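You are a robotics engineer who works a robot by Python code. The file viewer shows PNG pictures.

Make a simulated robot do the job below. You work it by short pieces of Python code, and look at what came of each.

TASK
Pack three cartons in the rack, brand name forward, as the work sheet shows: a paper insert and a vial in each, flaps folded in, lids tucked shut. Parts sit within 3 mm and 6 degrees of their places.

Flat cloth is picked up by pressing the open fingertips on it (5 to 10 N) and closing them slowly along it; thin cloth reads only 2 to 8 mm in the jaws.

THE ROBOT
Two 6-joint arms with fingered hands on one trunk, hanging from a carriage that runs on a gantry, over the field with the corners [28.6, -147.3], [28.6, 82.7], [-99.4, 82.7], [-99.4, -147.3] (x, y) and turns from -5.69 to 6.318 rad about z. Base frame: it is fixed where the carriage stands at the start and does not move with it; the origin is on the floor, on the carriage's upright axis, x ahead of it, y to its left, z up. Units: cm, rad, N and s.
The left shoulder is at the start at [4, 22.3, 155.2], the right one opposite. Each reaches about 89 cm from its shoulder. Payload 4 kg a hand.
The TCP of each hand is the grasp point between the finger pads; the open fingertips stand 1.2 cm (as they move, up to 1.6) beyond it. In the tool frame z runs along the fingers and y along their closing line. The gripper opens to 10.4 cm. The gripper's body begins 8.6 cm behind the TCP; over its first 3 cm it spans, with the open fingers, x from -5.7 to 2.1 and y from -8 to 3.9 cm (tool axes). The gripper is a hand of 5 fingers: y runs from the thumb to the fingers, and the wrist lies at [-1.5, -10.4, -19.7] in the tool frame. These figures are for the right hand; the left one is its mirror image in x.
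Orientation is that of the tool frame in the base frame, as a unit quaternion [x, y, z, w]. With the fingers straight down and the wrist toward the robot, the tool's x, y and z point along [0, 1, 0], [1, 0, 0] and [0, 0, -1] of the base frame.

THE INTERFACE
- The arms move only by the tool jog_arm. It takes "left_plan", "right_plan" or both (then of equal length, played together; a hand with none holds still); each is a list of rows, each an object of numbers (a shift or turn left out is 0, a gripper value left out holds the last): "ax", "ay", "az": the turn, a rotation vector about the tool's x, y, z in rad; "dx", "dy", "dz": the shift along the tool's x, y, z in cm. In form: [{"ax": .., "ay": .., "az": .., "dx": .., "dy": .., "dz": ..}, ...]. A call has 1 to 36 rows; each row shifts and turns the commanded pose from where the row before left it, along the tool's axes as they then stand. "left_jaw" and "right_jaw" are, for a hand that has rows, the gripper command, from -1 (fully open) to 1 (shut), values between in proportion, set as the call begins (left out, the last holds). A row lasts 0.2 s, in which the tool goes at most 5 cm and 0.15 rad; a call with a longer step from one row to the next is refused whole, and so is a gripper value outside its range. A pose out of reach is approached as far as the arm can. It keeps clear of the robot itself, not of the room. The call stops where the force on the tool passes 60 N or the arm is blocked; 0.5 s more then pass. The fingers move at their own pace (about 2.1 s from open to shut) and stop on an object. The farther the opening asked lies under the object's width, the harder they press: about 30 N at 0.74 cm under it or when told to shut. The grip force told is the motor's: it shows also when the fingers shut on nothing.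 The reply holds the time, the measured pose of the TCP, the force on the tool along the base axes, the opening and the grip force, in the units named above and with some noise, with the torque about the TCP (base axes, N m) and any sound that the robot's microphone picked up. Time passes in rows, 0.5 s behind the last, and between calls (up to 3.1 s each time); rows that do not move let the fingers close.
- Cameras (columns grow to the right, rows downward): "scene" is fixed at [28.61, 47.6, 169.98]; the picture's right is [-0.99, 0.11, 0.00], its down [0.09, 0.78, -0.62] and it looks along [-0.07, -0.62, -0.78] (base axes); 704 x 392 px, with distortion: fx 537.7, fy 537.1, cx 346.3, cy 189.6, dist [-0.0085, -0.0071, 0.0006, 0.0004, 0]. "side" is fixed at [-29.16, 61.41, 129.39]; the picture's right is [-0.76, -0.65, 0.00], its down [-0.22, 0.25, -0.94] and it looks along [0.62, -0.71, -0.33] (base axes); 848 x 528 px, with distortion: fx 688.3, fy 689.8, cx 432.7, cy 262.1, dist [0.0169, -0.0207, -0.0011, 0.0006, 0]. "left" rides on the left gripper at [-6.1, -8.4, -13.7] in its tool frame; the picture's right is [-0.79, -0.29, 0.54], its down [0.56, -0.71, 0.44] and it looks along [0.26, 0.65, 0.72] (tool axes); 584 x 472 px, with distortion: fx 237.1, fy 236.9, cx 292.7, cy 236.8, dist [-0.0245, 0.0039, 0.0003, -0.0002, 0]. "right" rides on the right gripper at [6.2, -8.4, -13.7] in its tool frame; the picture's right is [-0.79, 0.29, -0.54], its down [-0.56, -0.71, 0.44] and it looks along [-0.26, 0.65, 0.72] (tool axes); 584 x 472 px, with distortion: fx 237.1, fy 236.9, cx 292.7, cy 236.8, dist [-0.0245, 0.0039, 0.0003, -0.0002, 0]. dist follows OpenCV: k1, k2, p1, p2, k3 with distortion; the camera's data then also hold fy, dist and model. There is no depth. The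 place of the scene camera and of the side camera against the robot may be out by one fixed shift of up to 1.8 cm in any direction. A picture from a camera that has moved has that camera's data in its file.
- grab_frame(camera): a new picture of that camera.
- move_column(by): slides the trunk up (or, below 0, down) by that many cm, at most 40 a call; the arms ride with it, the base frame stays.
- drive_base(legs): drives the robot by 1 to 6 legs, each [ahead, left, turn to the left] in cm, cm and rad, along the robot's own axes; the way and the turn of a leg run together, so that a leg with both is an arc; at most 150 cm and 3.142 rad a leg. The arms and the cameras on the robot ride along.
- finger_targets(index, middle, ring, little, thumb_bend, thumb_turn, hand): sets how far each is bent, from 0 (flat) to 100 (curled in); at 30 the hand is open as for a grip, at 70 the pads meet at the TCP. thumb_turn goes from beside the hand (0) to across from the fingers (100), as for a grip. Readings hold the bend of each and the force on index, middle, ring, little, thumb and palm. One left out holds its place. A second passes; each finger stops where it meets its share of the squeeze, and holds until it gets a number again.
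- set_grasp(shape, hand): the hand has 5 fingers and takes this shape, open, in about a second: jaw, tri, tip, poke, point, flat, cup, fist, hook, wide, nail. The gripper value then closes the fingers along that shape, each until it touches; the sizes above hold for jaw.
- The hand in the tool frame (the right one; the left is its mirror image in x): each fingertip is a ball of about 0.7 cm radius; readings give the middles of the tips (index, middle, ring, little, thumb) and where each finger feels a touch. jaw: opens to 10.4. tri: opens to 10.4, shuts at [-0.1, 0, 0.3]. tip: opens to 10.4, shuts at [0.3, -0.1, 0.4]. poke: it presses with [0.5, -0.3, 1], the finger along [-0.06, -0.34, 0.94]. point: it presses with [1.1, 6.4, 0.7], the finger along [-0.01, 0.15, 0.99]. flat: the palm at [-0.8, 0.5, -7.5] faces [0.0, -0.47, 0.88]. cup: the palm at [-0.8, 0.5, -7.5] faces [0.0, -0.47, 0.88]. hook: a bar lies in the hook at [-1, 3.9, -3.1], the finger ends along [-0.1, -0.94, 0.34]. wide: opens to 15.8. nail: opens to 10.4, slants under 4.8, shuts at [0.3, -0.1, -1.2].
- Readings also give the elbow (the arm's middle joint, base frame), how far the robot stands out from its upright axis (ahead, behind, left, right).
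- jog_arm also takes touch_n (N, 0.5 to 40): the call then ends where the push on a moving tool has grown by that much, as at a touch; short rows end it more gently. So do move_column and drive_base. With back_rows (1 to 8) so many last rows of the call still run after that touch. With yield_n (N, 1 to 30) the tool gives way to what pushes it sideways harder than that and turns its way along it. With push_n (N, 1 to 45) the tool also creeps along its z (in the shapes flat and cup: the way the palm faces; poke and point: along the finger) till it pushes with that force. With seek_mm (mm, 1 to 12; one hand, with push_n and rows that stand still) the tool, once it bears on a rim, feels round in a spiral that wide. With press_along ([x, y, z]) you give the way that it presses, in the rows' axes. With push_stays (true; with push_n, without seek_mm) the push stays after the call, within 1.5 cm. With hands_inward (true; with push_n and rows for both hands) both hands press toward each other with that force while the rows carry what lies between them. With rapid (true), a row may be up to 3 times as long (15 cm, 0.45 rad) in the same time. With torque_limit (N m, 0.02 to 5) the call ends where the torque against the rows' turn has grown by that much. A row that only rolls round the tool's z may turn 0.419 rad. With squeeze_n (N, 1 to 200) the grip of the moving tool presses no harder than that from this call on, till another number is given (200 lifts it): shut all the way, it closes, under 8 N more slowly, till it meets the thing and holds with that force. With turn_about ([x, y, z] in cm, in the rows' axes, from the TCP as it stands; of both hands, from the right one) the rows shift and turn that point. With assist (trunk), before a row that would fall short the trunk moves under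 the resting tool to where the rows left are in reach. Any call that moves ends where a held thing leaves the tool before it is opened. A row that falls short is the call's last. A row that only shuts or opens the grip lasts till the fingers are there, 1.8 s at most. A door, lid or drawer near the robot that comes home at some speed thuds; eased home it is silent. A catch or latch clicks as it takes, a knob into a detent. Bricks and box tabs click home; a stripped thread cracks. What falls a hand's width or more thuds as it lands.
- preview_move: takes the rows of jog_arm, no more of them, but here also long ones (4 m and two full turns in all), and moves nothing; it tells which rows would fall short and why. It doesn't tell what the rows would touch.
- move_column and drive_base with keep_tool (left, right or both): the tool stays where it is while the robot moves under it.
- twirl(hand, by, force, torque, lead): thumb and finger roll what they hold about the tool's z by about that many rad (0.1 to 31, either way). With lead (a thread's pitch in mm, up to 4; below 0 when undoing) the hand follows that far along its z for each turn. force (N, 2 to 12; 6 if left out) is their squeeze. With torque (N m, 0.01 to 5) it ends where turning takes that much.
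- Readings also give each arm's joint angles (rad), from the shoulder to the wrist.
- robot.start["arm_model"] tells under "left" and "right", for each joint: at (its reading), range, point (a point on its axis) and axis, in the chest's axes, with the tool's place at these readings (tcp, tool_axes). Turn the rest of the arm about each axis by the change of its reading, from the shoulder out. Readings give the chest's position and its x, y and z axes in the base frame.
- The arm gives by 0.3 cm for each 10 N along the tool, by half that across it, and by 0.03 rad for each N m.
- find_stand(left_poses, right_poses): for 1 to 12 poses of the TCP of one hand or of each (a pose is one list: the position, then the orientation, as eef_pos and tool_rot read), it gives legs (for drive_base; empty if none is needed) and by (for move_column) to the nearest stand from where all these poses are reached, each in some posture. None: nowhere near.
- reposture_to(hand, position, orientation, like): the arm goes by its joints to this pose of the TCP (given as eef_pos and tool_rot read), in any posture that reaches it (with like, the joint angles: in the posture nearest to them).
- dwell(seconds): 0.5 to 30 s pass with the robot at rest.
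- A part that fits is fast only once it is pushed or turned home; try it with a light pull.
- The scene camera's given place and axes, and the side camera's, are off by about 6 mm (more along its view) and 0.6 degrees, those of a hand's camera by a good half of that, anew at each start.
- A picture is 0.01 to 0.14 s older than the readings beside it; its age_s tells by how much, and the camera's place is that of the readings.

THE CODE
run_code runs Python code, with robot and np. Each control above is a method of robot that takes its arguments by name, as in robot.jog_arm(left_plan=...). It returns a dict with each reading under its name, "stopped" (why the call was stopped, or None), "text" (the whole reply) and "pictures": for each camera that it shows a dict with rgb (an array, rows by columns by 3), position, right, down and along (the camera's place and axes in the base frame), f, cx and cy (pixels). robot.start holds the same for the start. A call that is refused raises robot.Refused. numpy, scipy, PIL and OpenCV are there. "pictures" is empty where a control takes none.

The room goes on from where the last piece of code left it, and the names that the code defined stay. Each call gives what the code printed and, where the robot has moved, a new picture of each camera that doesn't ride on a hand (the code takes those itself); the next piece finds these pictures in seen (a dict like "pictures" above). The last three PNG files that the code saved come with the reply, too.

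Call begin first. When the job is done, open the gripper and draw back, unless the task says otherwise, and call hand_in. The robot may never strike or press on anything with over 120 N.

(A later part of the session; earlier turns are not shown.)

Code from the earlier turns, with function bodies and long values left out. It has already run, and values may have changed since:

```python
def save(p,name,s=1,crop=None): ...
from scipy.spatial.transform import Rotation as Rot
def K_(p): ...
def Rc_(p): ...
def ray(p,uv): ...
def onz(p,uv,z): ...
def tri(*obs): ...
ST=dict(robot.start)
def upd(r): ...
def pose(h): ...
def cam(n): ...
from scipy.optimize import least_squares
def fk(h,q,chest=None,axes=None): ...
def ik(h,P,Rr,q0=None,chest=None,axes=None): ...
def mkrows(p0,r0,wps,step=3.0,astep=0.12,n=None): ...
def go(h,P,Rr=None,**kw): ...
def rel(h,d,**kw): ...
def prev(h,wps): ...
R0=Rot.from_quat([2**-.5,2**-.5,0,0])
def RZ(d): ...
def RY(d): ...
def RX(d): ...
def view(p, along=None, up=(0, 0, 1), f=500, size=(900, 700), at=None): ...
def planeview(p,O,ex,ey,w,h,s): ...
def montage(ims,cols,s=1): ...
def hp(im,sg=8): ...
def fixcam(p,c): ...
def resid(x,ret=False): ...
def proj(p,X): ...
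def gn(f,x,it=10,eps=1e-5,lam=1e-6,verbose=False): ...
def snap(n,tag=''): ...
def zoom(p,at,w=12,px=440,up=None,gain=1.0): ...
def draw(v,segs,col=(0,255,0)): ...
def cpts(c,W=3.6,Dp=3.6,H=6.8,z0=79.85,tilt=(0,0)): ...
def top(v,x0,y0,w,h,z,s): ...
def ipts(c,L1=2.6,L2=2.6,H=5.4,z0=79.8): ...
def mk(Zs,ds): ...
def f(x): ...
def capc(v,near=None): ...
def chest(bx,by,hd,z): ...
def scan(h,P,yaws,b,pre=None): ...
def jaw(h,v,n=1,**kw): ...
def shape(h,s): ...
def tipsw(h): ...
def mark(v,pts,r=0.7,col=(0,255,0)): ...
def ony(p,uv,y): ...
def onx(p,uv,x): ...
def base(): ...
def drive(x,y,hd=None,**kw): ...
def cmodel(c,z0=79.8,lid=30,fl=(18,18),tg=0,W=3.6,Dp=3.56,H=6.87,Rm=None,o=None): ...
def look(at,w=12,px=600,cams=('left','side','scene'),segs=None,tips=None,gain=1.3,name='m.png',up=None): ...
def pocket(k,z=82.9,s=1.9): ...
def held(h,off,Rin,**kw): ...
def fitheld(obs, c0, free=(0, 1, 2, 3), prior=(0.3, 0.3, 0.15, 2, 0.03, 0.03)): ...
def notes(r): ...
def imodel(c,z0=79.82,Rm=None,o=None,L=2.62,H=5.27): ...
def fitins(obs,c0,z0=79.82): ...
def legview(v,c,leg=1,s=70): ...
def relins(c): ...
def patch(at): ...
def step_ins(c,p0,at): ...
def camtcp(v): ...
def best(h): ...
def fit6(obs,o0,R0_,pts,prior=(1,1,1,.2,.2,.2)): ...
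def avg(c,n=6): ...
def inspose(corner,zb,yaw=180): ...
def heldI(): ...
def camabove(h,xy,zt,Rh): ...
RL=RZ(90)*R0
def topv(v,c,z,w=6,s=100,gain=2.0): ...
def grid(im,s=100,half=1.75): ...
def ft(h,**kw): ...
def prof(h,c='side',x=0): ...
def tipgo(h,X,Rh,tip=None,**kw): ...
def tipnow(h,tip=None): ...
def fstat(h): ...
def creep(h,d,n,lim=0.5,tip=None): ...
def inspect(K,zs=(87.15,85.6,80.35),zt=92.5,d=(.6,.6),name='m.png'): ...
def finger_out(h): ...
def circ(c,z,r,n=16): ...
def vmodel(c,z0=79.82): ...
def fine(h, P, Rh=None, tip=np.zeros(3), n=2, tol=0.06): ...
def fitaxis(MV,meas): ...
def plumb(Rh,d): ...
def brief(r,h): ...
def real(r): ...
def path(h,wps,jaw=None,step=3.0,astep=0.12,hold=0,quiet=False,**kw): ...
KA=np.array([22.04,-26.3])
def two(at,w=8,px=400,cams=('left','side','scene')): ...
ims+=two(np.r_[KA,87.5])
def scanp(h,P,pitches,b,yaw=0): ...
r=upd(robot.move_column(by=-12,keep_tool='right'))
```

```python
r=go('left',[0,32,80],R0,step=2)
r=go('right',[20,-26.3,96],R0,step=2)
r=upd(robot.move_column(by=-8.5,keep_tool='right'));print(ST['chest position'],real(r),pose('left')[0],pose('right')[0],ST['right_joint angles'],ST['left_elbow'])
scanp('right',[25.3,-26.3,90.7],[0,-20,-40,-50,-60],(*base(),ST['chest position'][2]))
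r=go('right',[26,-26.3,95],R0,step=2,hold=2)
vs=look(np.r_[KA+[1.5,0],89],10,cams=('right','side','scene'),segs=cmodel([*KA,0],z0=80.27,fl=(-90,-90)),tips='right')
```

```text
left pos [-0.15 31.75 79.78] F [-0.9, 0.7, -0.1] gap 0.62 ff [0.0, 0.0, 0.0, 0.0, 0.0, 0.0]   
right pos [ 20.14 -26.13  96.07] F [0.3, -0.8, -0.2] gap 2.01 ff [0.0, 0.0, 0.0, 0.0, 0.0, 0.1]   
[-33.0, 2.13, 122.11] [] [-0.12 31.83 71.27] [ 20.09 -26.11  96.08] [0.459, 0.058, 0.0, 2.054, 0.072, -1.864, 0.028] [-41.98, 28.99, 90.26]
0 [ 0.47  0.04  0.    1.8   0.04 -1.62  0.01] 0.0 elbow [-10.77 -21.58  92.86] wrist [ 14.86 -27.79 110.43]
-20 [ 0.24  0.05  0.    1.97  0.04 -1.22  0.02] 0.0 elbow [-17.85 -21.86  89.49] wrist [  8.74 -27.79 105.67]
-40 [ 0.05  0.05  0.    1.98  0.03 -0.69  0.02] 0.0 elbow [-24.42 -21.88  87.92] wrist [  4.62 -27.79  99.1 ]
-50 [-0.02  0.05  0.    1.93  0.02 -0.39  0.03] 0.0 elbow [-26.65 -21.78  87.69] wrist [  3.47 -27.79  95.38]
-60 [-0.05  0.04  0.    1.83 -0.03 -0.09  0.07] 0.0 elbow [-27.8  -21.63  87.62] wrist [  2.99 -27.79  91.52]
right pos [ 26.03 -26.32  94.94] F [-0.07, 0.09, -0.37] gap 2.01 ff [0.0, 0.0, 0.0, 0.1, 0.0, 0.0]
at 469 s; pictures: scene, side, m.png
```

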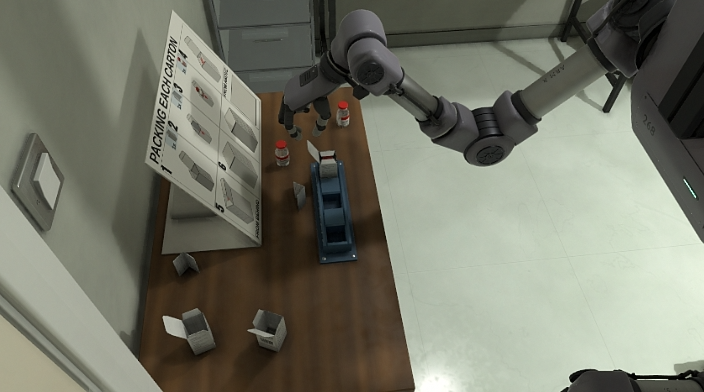

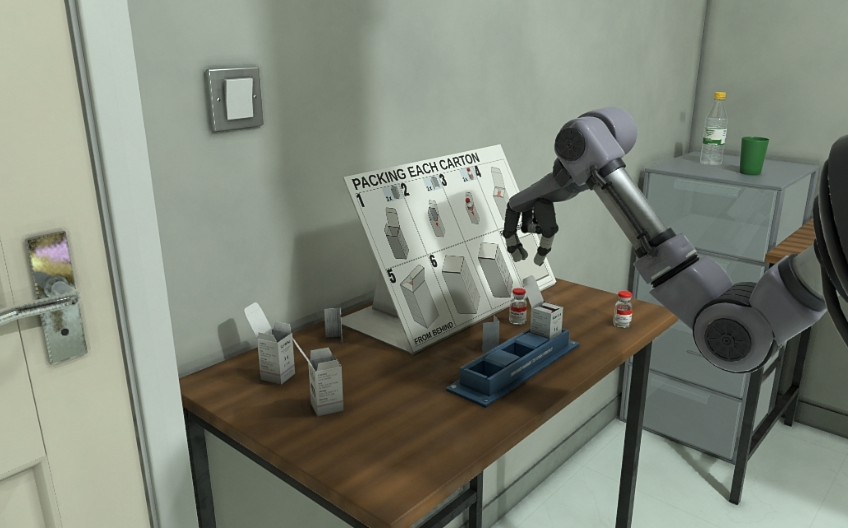

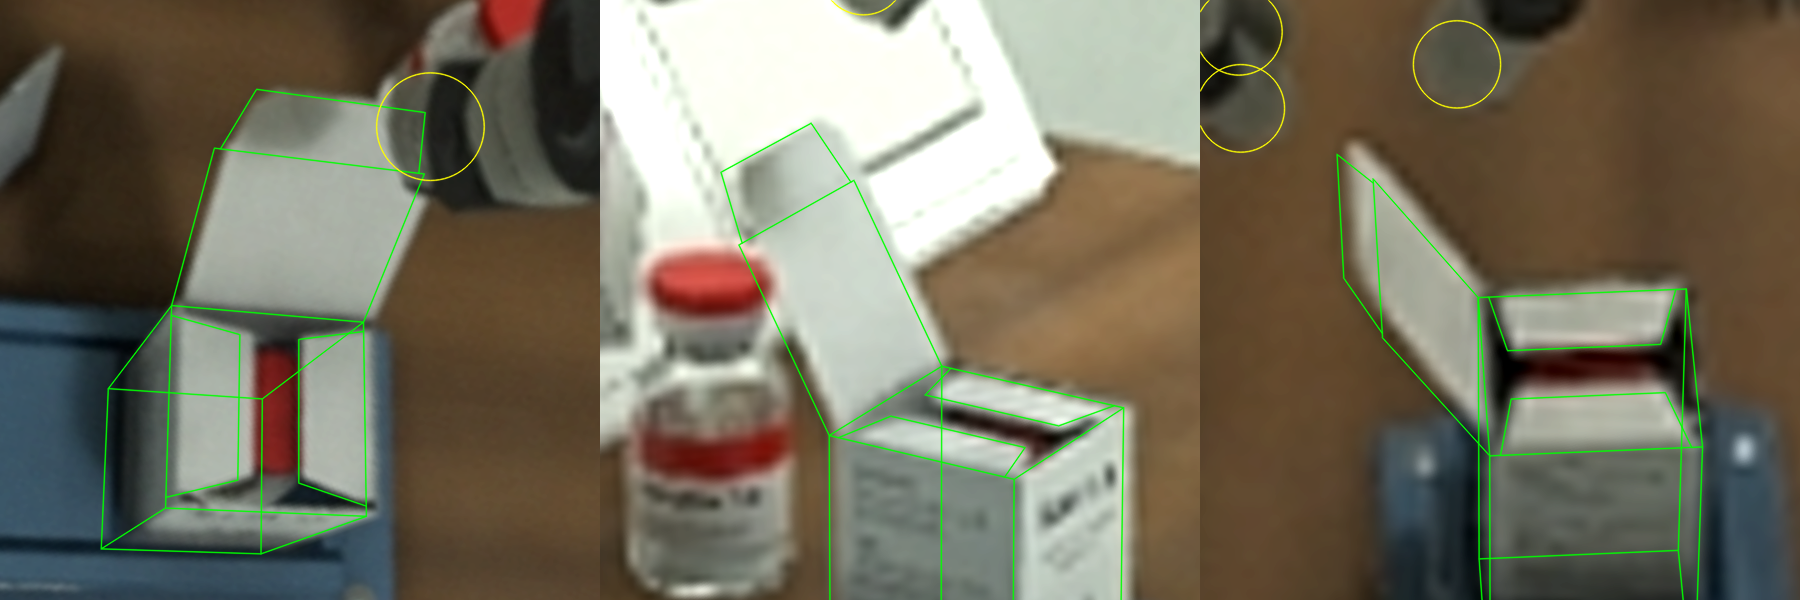

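```python
KA=np.array([22.02,-26.43]);LID=28
def lidpt(K,s,n,lid=None,dy=0):
    t=np.radians(LID if lid is None else lid);return np.array([K[0]+1.78+(3.5+s)*np.sin(t)-n*np.cos(t),K[1]+dy,87.17+(3.5+s)*np.cos(t)+n*np.sin(t)])
def thumb(g): return np.array([0,-(g/2+0.74),0.3])
def gj(g): return 1-g/5.2
def lidlook(K,lid=None,tg=0,name='m.png',w=9,h='right',px=600,overlay=True):
    return look(np.r_[K+[1.2,0],89],w,px,cams=(h,'side','scene'),segs=cmodel([*K,0],z0=80.3,lid=LID if lid is None else lid,tg=tg,fl=None)[12:] if overlay else None,name=name)
T=lidpt(KA,-0.85,0.9,dy=0.1);print(T)
r=tipgo('right',T+[-.15,0,3],R0,tip=thumb(2.0),step=1,hold=1);print(fine('right',T+[-.15,0,3],tip=thumb(2.0)))
r=rel('right',[0,0,-3],step=0.5,hold=1);print(fine('right',T+[-.1,0,0],tip=thumb(2.0)));print(ST['right_fingertips'])
vs=lidlook(KA)
```

```text
[ 24.25 -26.33  89.93]
right pos [ 25.88 -26.49  93.21] F [0.2, -0.5, 0.0] gap 2.01 ff [0.0, 0.0, 0.0, 0.1, 0.0, 0.0]   
[ 0.03  0.11 -0.02]
right pos [ 25.86 -26.35  90.23] F [-0.1, -0.2, -0.4] gap 2.01 ff [0.1, 0.0, 0.0, 0.0, 0.0, 0.0]   
[0.01 0.02 0.03]
[[0.72, 1.7, 0.4], [-0.99, 1.68, 0.38], [-2.68, -0.63, -5.57], [-4.18, -1.02, -6.23], [0.04, -1.79, 0.3]]
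at 472 s; pictures: scene, side, m.png
```

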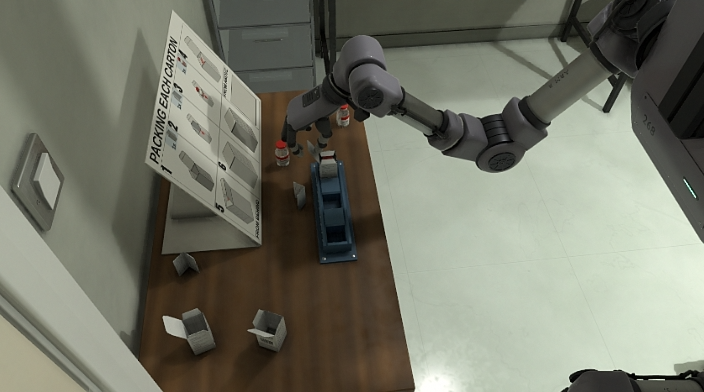

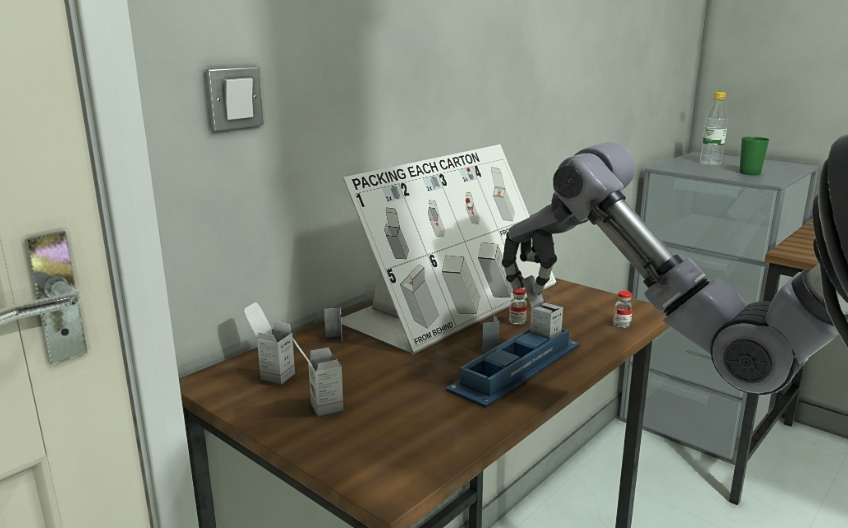

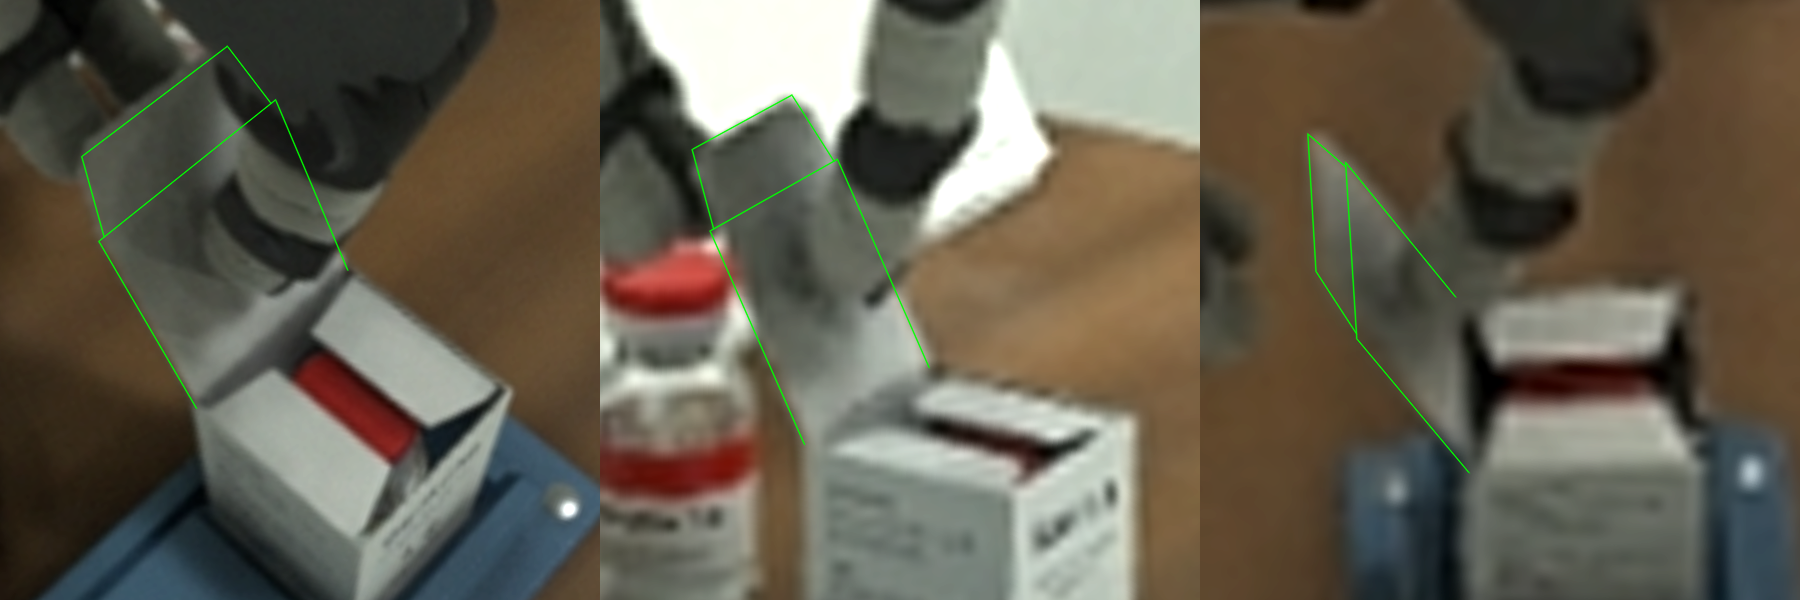

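```python
def about(h,tip,Rnew,d=(0,0,0),n=6,hold=1,**kw):
    # purely relative: turn about a point fixed in the tool, shift it by d
    p,q=pose(h);c=p+q.apply(tip);rv=(Rnew*q.inv()).as_rotvec();wps=[]
    for i in range(1,n+1):
        qi=Rot.from_rotvec(rv*i/n)*q;wps.append((c+np.array(d,float)*i/n-qi.apply(tip),qi))
    return path(h,wps,hold=hold,**kw)
r=rel('right',[-0.25,0,0],quiet=True);jaw('right',gj(1.35),3)
r=rel('right',[-0.3,0,0],quiet=True);r=jaw('right',gj(0.7),3);brief(r,'right');G_=0.7
print(tipnow('right',thumb(G_))-T)
ims=[]
for b in (-15,-30):
    r=about('right',thumb(G_),RY(b)*R0);print(fine('right',T,tip=thumb(G_),tol=0.1))
    ims+=two(np.r_[KA+[2,0],89.5],8,500,cams=('right','side','scene'))
    if fstat('right')>1.5: break
save(montage(ims,3),'m.png')
```

```text
right pos [ 25.38 -26.38  90.18] F [0.09, 0.3, 0.17] gap 0.6 ff [0.0, 0.0, 0.0, 0.0, 0.0, 0.0]   
[ 0.1   0.03 -0.06]
right pos [ 25.28 -26.45  90.63] F [-0.4, 0.6, 0.3] gap 0.64 ff [0.0, 0.1, 0.0, 0.0, 0.1, 0.0]   
[-0.01  0.16 -0.05]
right pos [ 25.22 -26.28  90.74] F [-0.2, 0.5, -0.1] gap 0.64 ff [0.0, 0.0, 0.0, 0.0, 0.0, 0.0]   
[-0.05 -0.01  0.  ]
at 480 s; pictures: scene, side, m.png
```

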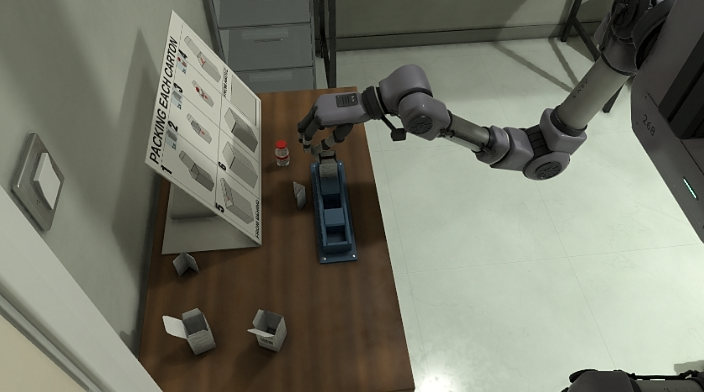

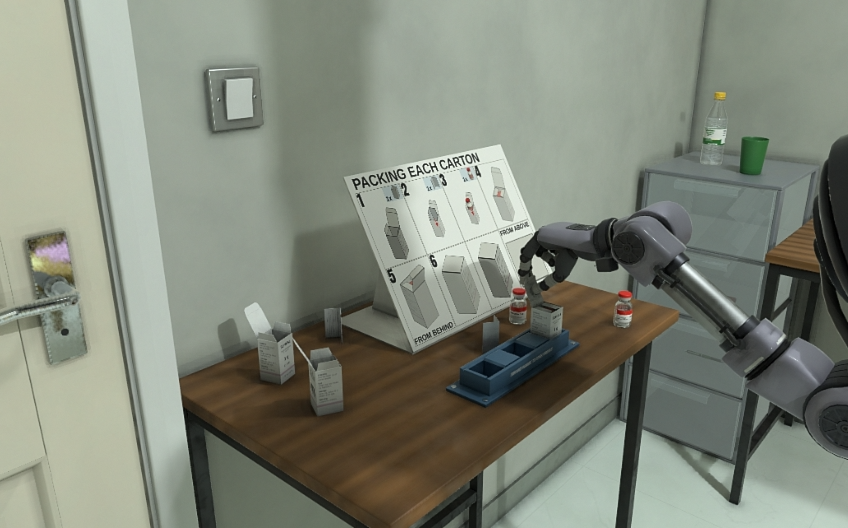

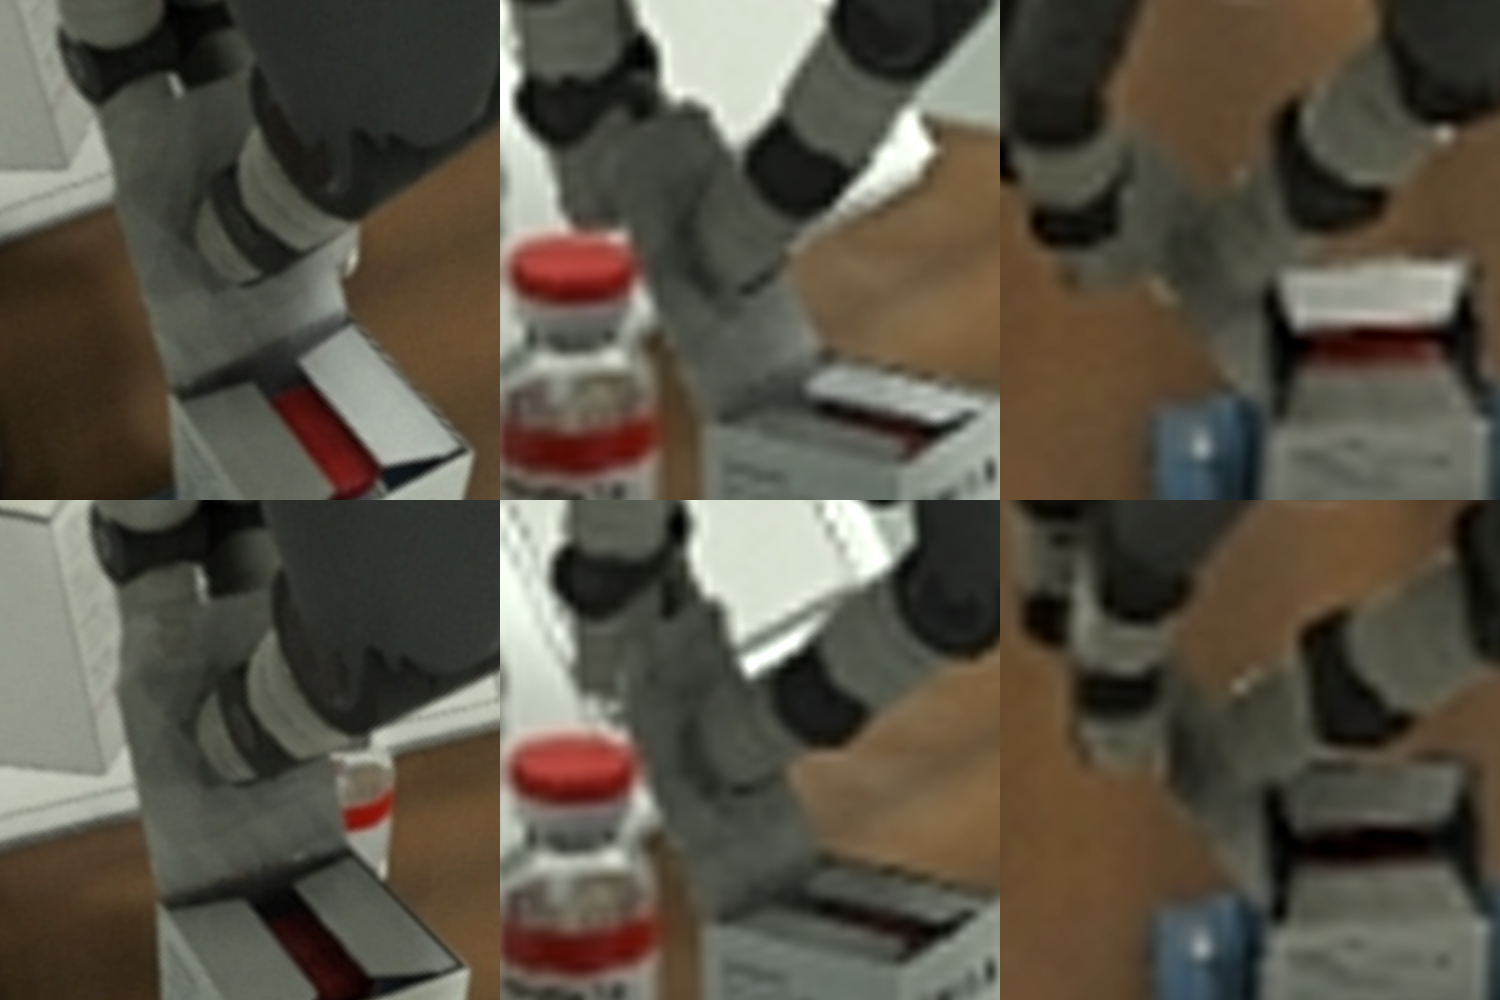

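```python
ims=[]
for b in (-42,-53):
    r=about('right',thumb(G_),RY(b)*R0);print(fine('right',T,tip=thumb(G_),tol=0.1),ST['right_joint angles'])
    ims+=two(np.r_[KA+[2,0],89.5],8,500,cams=('right','side','scene'))
    if fstat('right')>1.5: break
save(montage(ims,3),'m.png')
```

```text
right pos [ 24.86 -26.26  90.87] F [-0.1, -0.1, 0.4] gap 0.64 ff [0.0, 0.1, 0.0, 0.1, 0.0, 0.1]   
[-0.02 -0.06  0.04] [0.024, 0.051, 0.0, 1.997, 0.026, -0.644, 0.031]
right pos [ 24.78 -26.32  90.99] F [0.1, 0.0, -0.3] gap 0.64 ff [0.0, 0.0, 0.1, 0.0, 0.1, 0.1]   
[-0.04 -0.04  0.05] [-0.045, 0.047, 0.0, 1.936, 0.007, -0.319, 0.042]
at 484 s; pictures: scene, side, m.png
```

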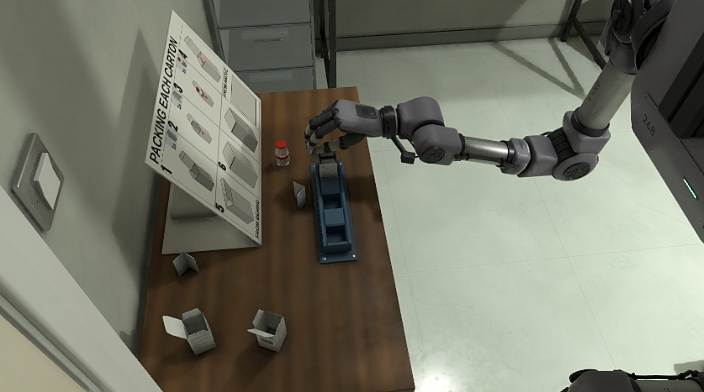

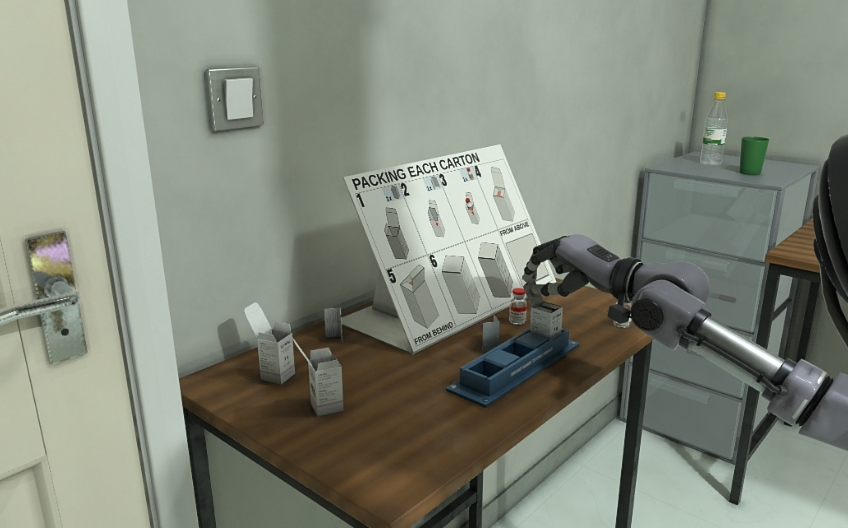

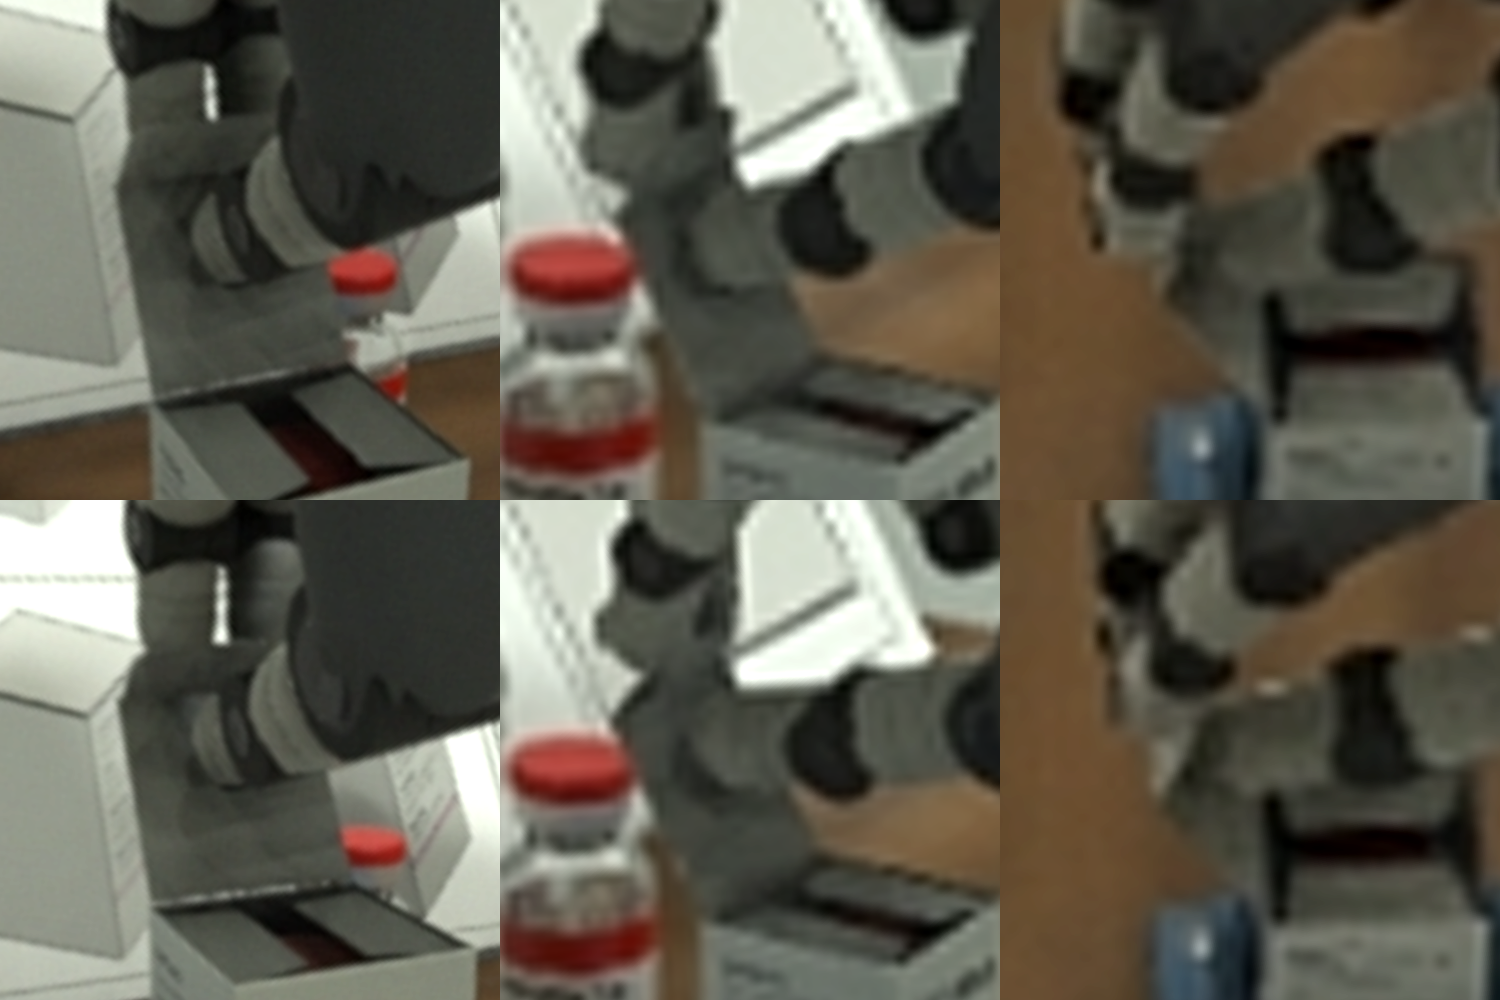

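```python
e_=np.array([np.sin(np.radians(31)),0,np.cos(np.radians(31))]);n_=np.array([-e_[2],0,e_[0]])
r=rel('right',-0.35*e_,step=0.1,hold=2);r=rel('right',-0.3*e_,step=0.1,hold=2)
p,q=best('right');print(p+q.apply([0,1.06,0.4]),p+q.apply(thumb(.65)))
ims=two(np.r_[KA+[2,0],89.5],8,500,cams=('right','side','scene'))
r=rel('right',0.3*e_,step=0.15,quiet=True);r=rel('right',3.5*n_+0.3*e_,step=0.4,quiet=True)
r=go('right',[21,-21,96],RY(-35)*R0,step=1.5,hold=2)
vs=two(np.r_[KA+[2,0],89.5],8,500,cams=('right','side','scene'));ims+=vs
save(montage(ims,3),'m.png')
```

```text
right pos [ 24.56 -26.37  90.65] F [-0.3, 0.11, 0.23] gap 0.64 ff [0.0, 0.0, 0.0, 0.1, 0.2, 0.0]   
right pos [ 24.36 -26.26  90.52] F [0.04, -0.13, 0.14] gap 0.64 ff [0.1, 0.0, 0.1, 0.0, 0.3, 0.0]   
   > heard: thud
[ 25.36 -26.29  90.95] [ 24.   -26.28  89.31]
right pos [ 20.92 -21.34  95.71] F [0.6, 0.5, 0.3] gap 0.64 ff [0.0, 0.0, 0.0, 0.0, 0.1, 0.0]   
   > right hand out of reach, approached as far as the arm can: row 5 (row 5: the arm would meet the robot's body; short by 0.6 cm and 0.035 rad)
at 490 s; pictures: scene, side, m.png
```

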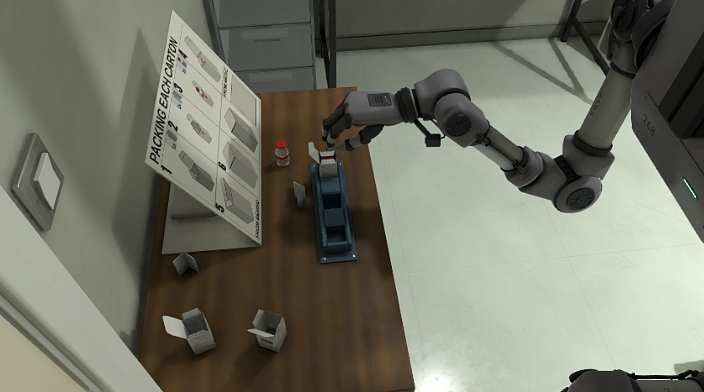

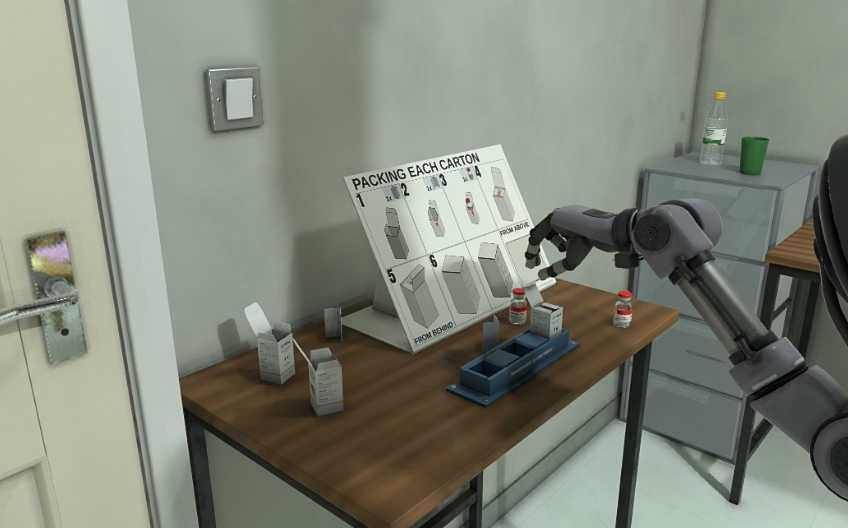

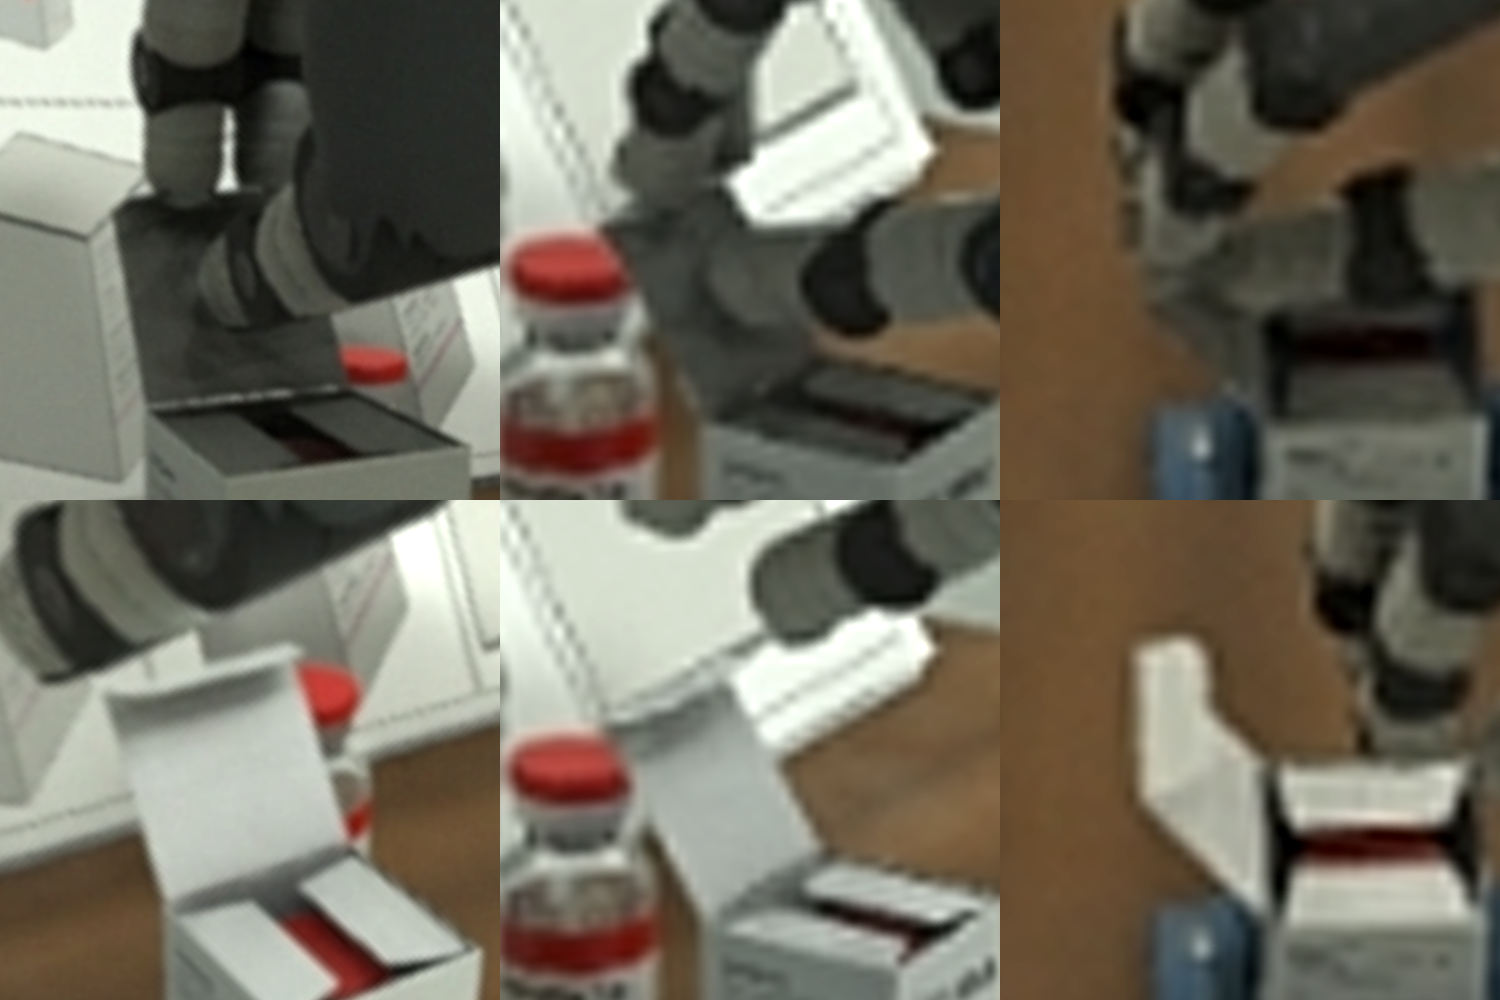

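```python
def lidP(K,lid,tg,Ll=3.5,Lt=1.2,zt=87.17):
    t=np.radians(lid);e=np.array([np.sin(t),0,np.cos(t)]);t2=np.radians(lid-tg);e2=np.array([np.sin(t2),0,np.cos(t2)]);h=np.array([K[0]+1.78,K[1],zt]);y=np.array([0,1.,0]);k=h+Ll*e
    return dict(hL=h+1.78*y,hR=h-1.78*y,cL=k+1.78*y,cR=k-1.78*y,tL=k+Lt*e2+1.35*y,tR=k+Lt*e2-1.35*y,fL=h+1.8*y-[3.56,0,0],fR=h-1.8*y-[3.56,0,0])
def lidsegs(d): return [(d[a],d[b]) for a,b in [('hL','cL'),('hR','cR'),('cL','cR'),('cL','tL'),('cR','tR'),('tL','tR'),('hL','fL'),('hR','fR'),('fL','fR')]]
def fitlid(vs,ds,K,x0,L=(3.5,1.2),sl=0.1):
    def f(x):
        d=lidP(K,*x[:4]);out=[]
        for i,(v,dd) in enumerate(zip(vs,ds)):
            for n,uv in dd.items(): out+=list(((proj(v,d[n])-uv)/v['f']*np.linalg.norm(d[n]-v['position'])+x[4+2*i:6+2*i])/0.05)
        return np.r_[out,(x[2]-L[0])/sl,(x[3]-L[1])/sl,x[4:]/0.15]
    s=least_squares(f,np.r_[x0,L,np.zeros(2*len(vs))],loss='soft_l1');print('lid,tongue,Ll,Lt',s.x[:4],'res',np.abs(s.fun).mean()*.05,s.x[4:]);return s.x
x_=fitlid(vs,[dict(cL=(106,197),tR=(299,152),hL=(164,403),hR=(347,349),fR=(481,449)),dict(cL=(104,222),hL=(203,423),hR=(320,354)),dict(cL=(141,298),cR=(136,155),tR=(200,141),hL=(263,430),hR=(258,265),fL=(480,421))],KA,[33,90],sl=0.3)
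save(montage([draw(v,lidsegs(lidP(KA,*x_[:4]))) for v in vs],3),'m.png')
r=go('right',[27,-33,95],RZ(60)*R0,step=1.5,hold=2)
r=go('right',[30,-35,92],RZ(85)*RY(-15)*R0,step=1.5,hold=2)
vp=zoom(snap('right'),np.r_[KA+[1,0],88.5],9,800,gain=1.2,up=(0,0,1));save(vp,'m2.png');print(vp['position'])
```

```text
lid,tongue,Ll,Lt [31.88 99.44  3.56  1.1 ] res 0.031008712403190142 [ 0.03 -0.04  0.02 -0.01 -0.1  -0.01]
right pos [ 27.13 -32.95  95.18] F [-0.19, 0.04, -0.42] gap 0.64 ff [0.0, 0.1, 0.0, 0.0, 0.0, 0.0]   
right pos [ 29.6  -34.72  92.28] F [0.5, 0.1, -0.2] gap 0.64 ff [0.1, 0.0, 0.0, 0.1, 0.0, 0.1]   
   > right hand out of reach, approached as far as the arm can: row 5 (row 5: the arm is stretched; short by 0.6 cm and 0.07 rad)
[ 21.96 -45.4  103.5 ]
at 495 s; pictures: scene, side, m.png, m2.png
```

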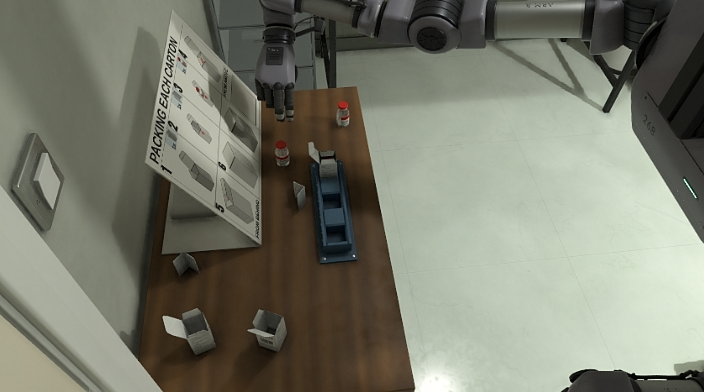

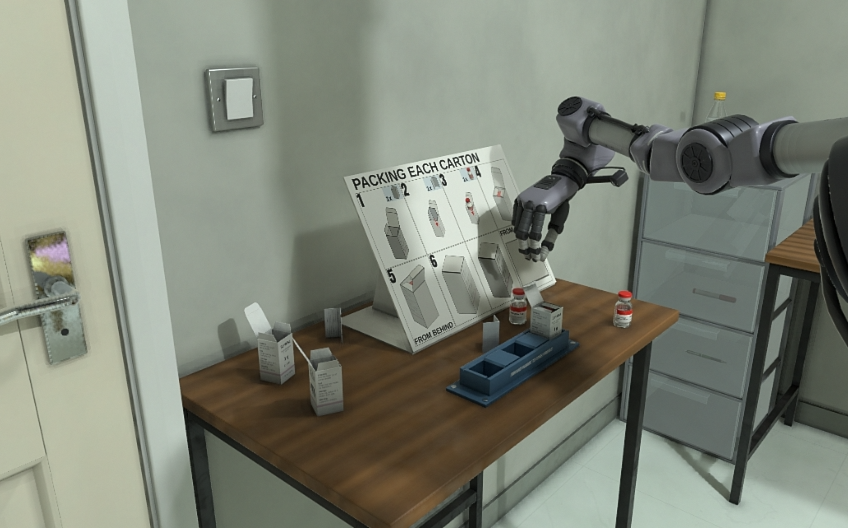

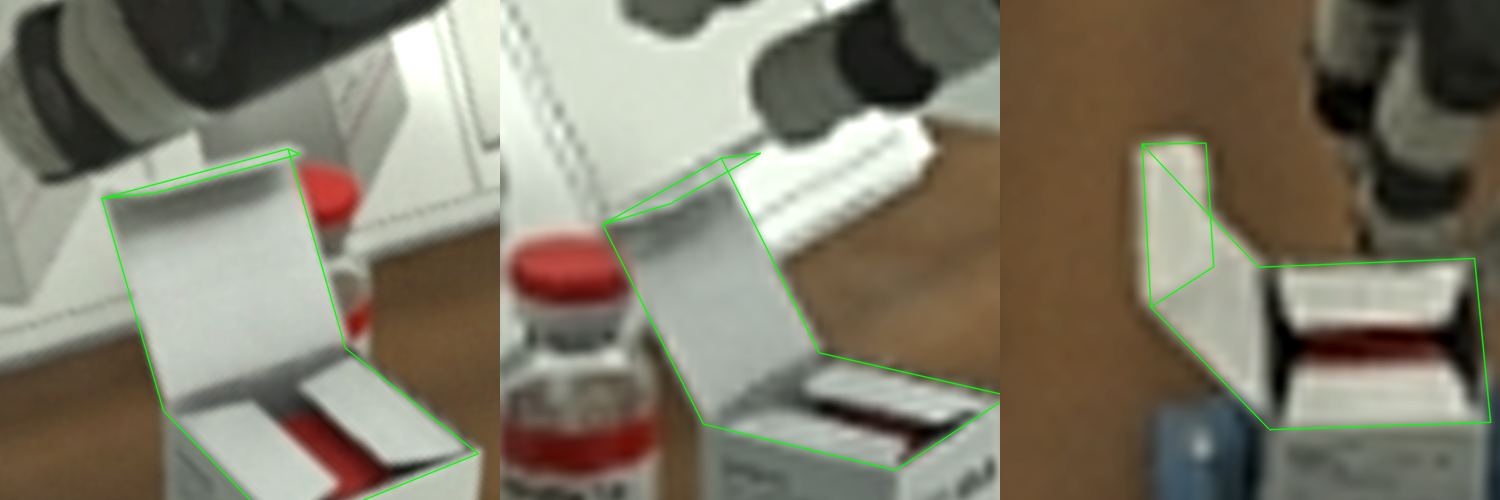

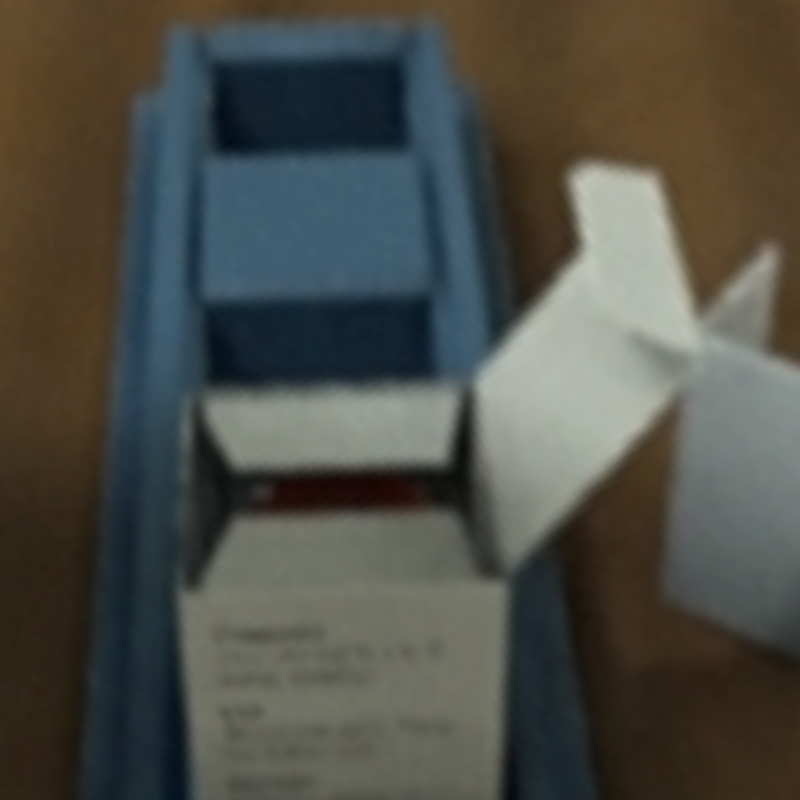

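```python
x_=fitlid(vs+[vp],[dict(cL=(106,197),tR=(299,152),hL=(164,403),hR=(347,349),fR=(481,449)),dict(cL=(104,222),hL=(203,423),hR=(320,354)),dict(cL=(141,298),cR=(136,155),tR=(200,141),hL=(263,430),hR=(258,265),fL=(480,421)),dict(hR=(505,577),hL=(478,380),cR=(699,352),cL=(659,170),tL=(569,177),fR=(181,592),fL=(187,388))],KA,[33,90],sl=0.3)
r=go('right',[27,-30,97],RZ(40)*R0,step=1.5,quiet=True)
r=go('right',[23,-26.7,96],R0,step=1.5,quiet=True)
jaw('right',gj(6),6);print(ST['right_fingertips'])
def fing(g): return np.array([0,g/2+0.72,0.4])
def push_pt(K,lid,s=2.4,o=0.85,dy=-0.25): return lidpt(K,s-3.5,-o,lid,dy)
F0=push_pt(KA,32)+[1.3,0,0]
r=tipgo('right',F0+[0,0,4],R0,tip=fing(6),step=1.5,hold=1,quiet=True);print(fine('right',F0+[0,0,4],tip=fing(6)))
r=rel('right',[0,0,-4],step=0.7,hold=1)
def arc(h,pts,cur,**kw):
    p,q=pose(h);return path(h,[(p+np.array(x)-cur,q) for x in pts],**kw)
r=arc('right',[push_pt(KA,a) for a in np.arange(32,-31,-8)],F0,step=0.3,hold=1)
print(tipnow('right',fing(6)),push_pt(KA,-24))
vs=lidlook(KA,overlay=False)
```

```text
lid,tongue,Ll,Lt [ 32.37 102.14   3.56   1.07] res 0.034661499218954915 [ 0.04 -0.05  0.02 -0.01 -0.08 -0.02  0.28 -0.15]
[[0.82, 3.75, 0.4], [-0.99, 3.77, 0.42], [-2.68, -0.63, -5.57], [-4.18, -1.02, -6.23], [-0.02, -3.79, 0.21]]
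[ 0.   -0.04 -0.04]
right pos [ 23.3  -26.67  89.23] F [-0.3, -0.4, 0.1] gap 5.93 ff [0.0, 0.0, 0.0, 0.1, 0.1, 0.0]   
right pos [ 19.93 -26.67  90.18] F [0.4, 0.0, -0.5] gap 5.92 ff [0.0, 0.0, 0.0, 0.0, 0.1, 0.0]   
[ 23.54 -26.69  89.7 ] [ 23.6  -26.68  89.71]
at 507 s; pictures: scene, side, m.png
```

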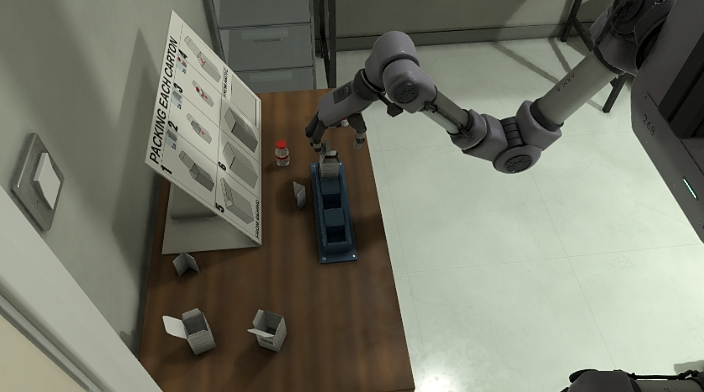

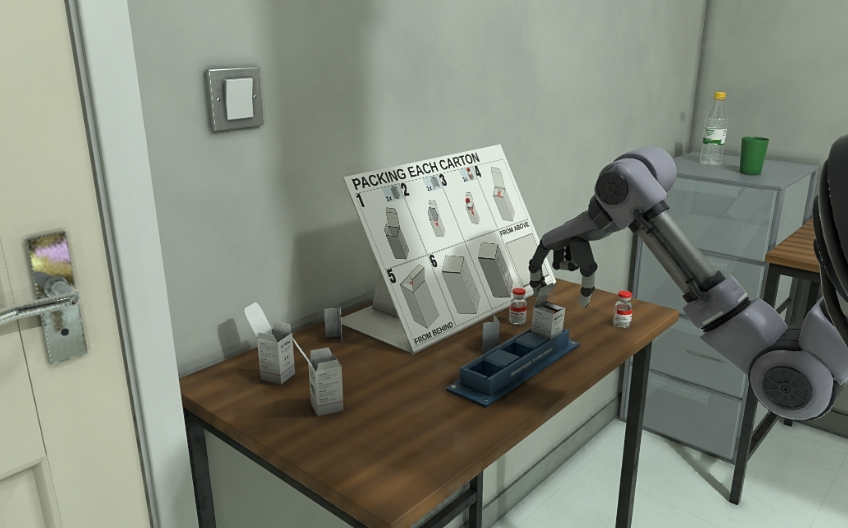

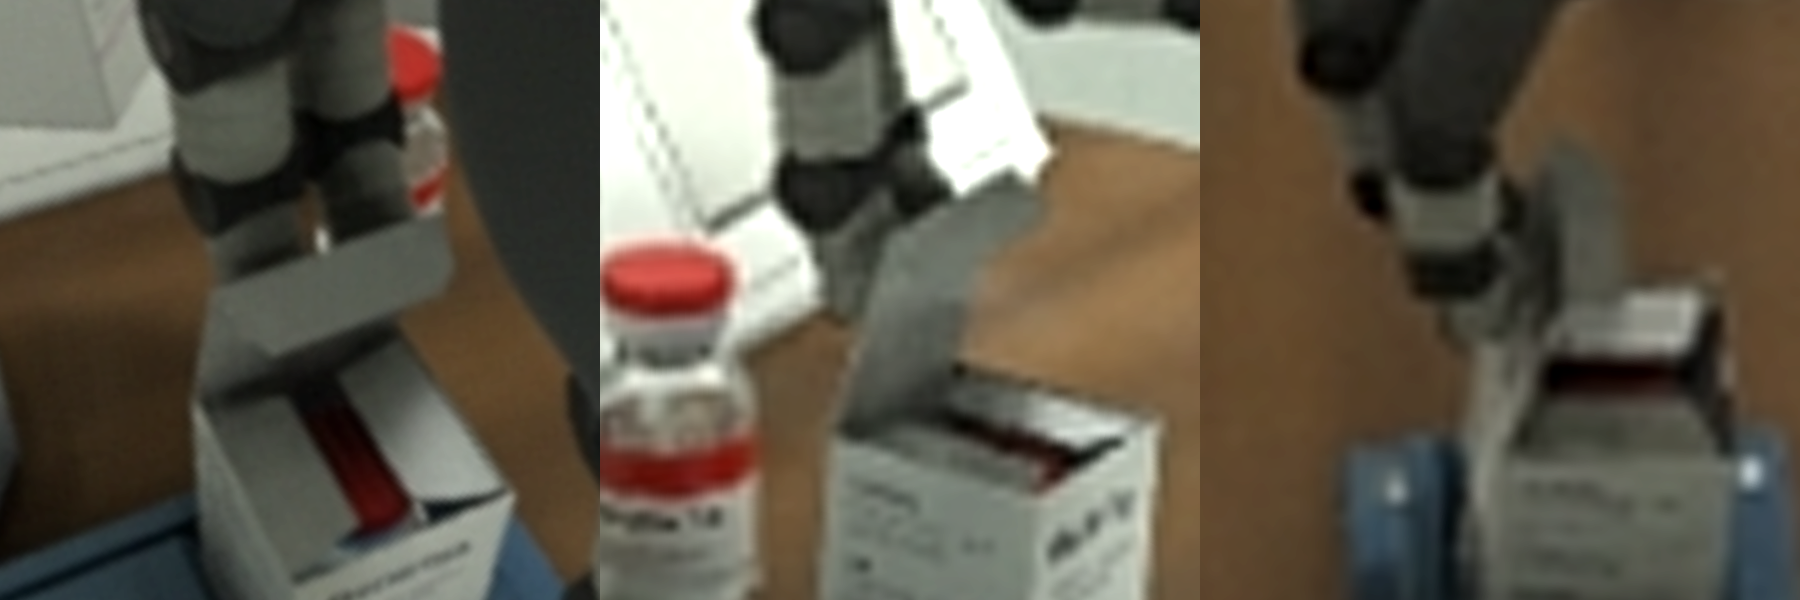

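```python
K2=KA+[-0.2,0]
cur=push_pt(KA,-24)
r=arc('right',[push_pt(K2,a) for a in (-30,-38,-46,-54,-60)],cur,step=0.25,hold=2);cur=push_pt(K2,-60)
print(tipnow('right',fing(6)),cur)
def near(K,name='m.png',h='right'): return look(np.r_[K+[-.5,0],87.8],6.5,600,cams=(h,'side','scene'),name=name,gain=1.5)
vs=near(KA)
```

```text
right pos [ 18.19 -26.61  89.46] F [-0.36, -0.34, 0.17] gap 5.92 ff [0.1, 0.2, 0.0, 0.0, 0.0, 0.0]   
[ 21.88 -26.67  89.08] [ 21.95 -26.68  89.11]
at 510 s; pictures: scene, side, m.png
```

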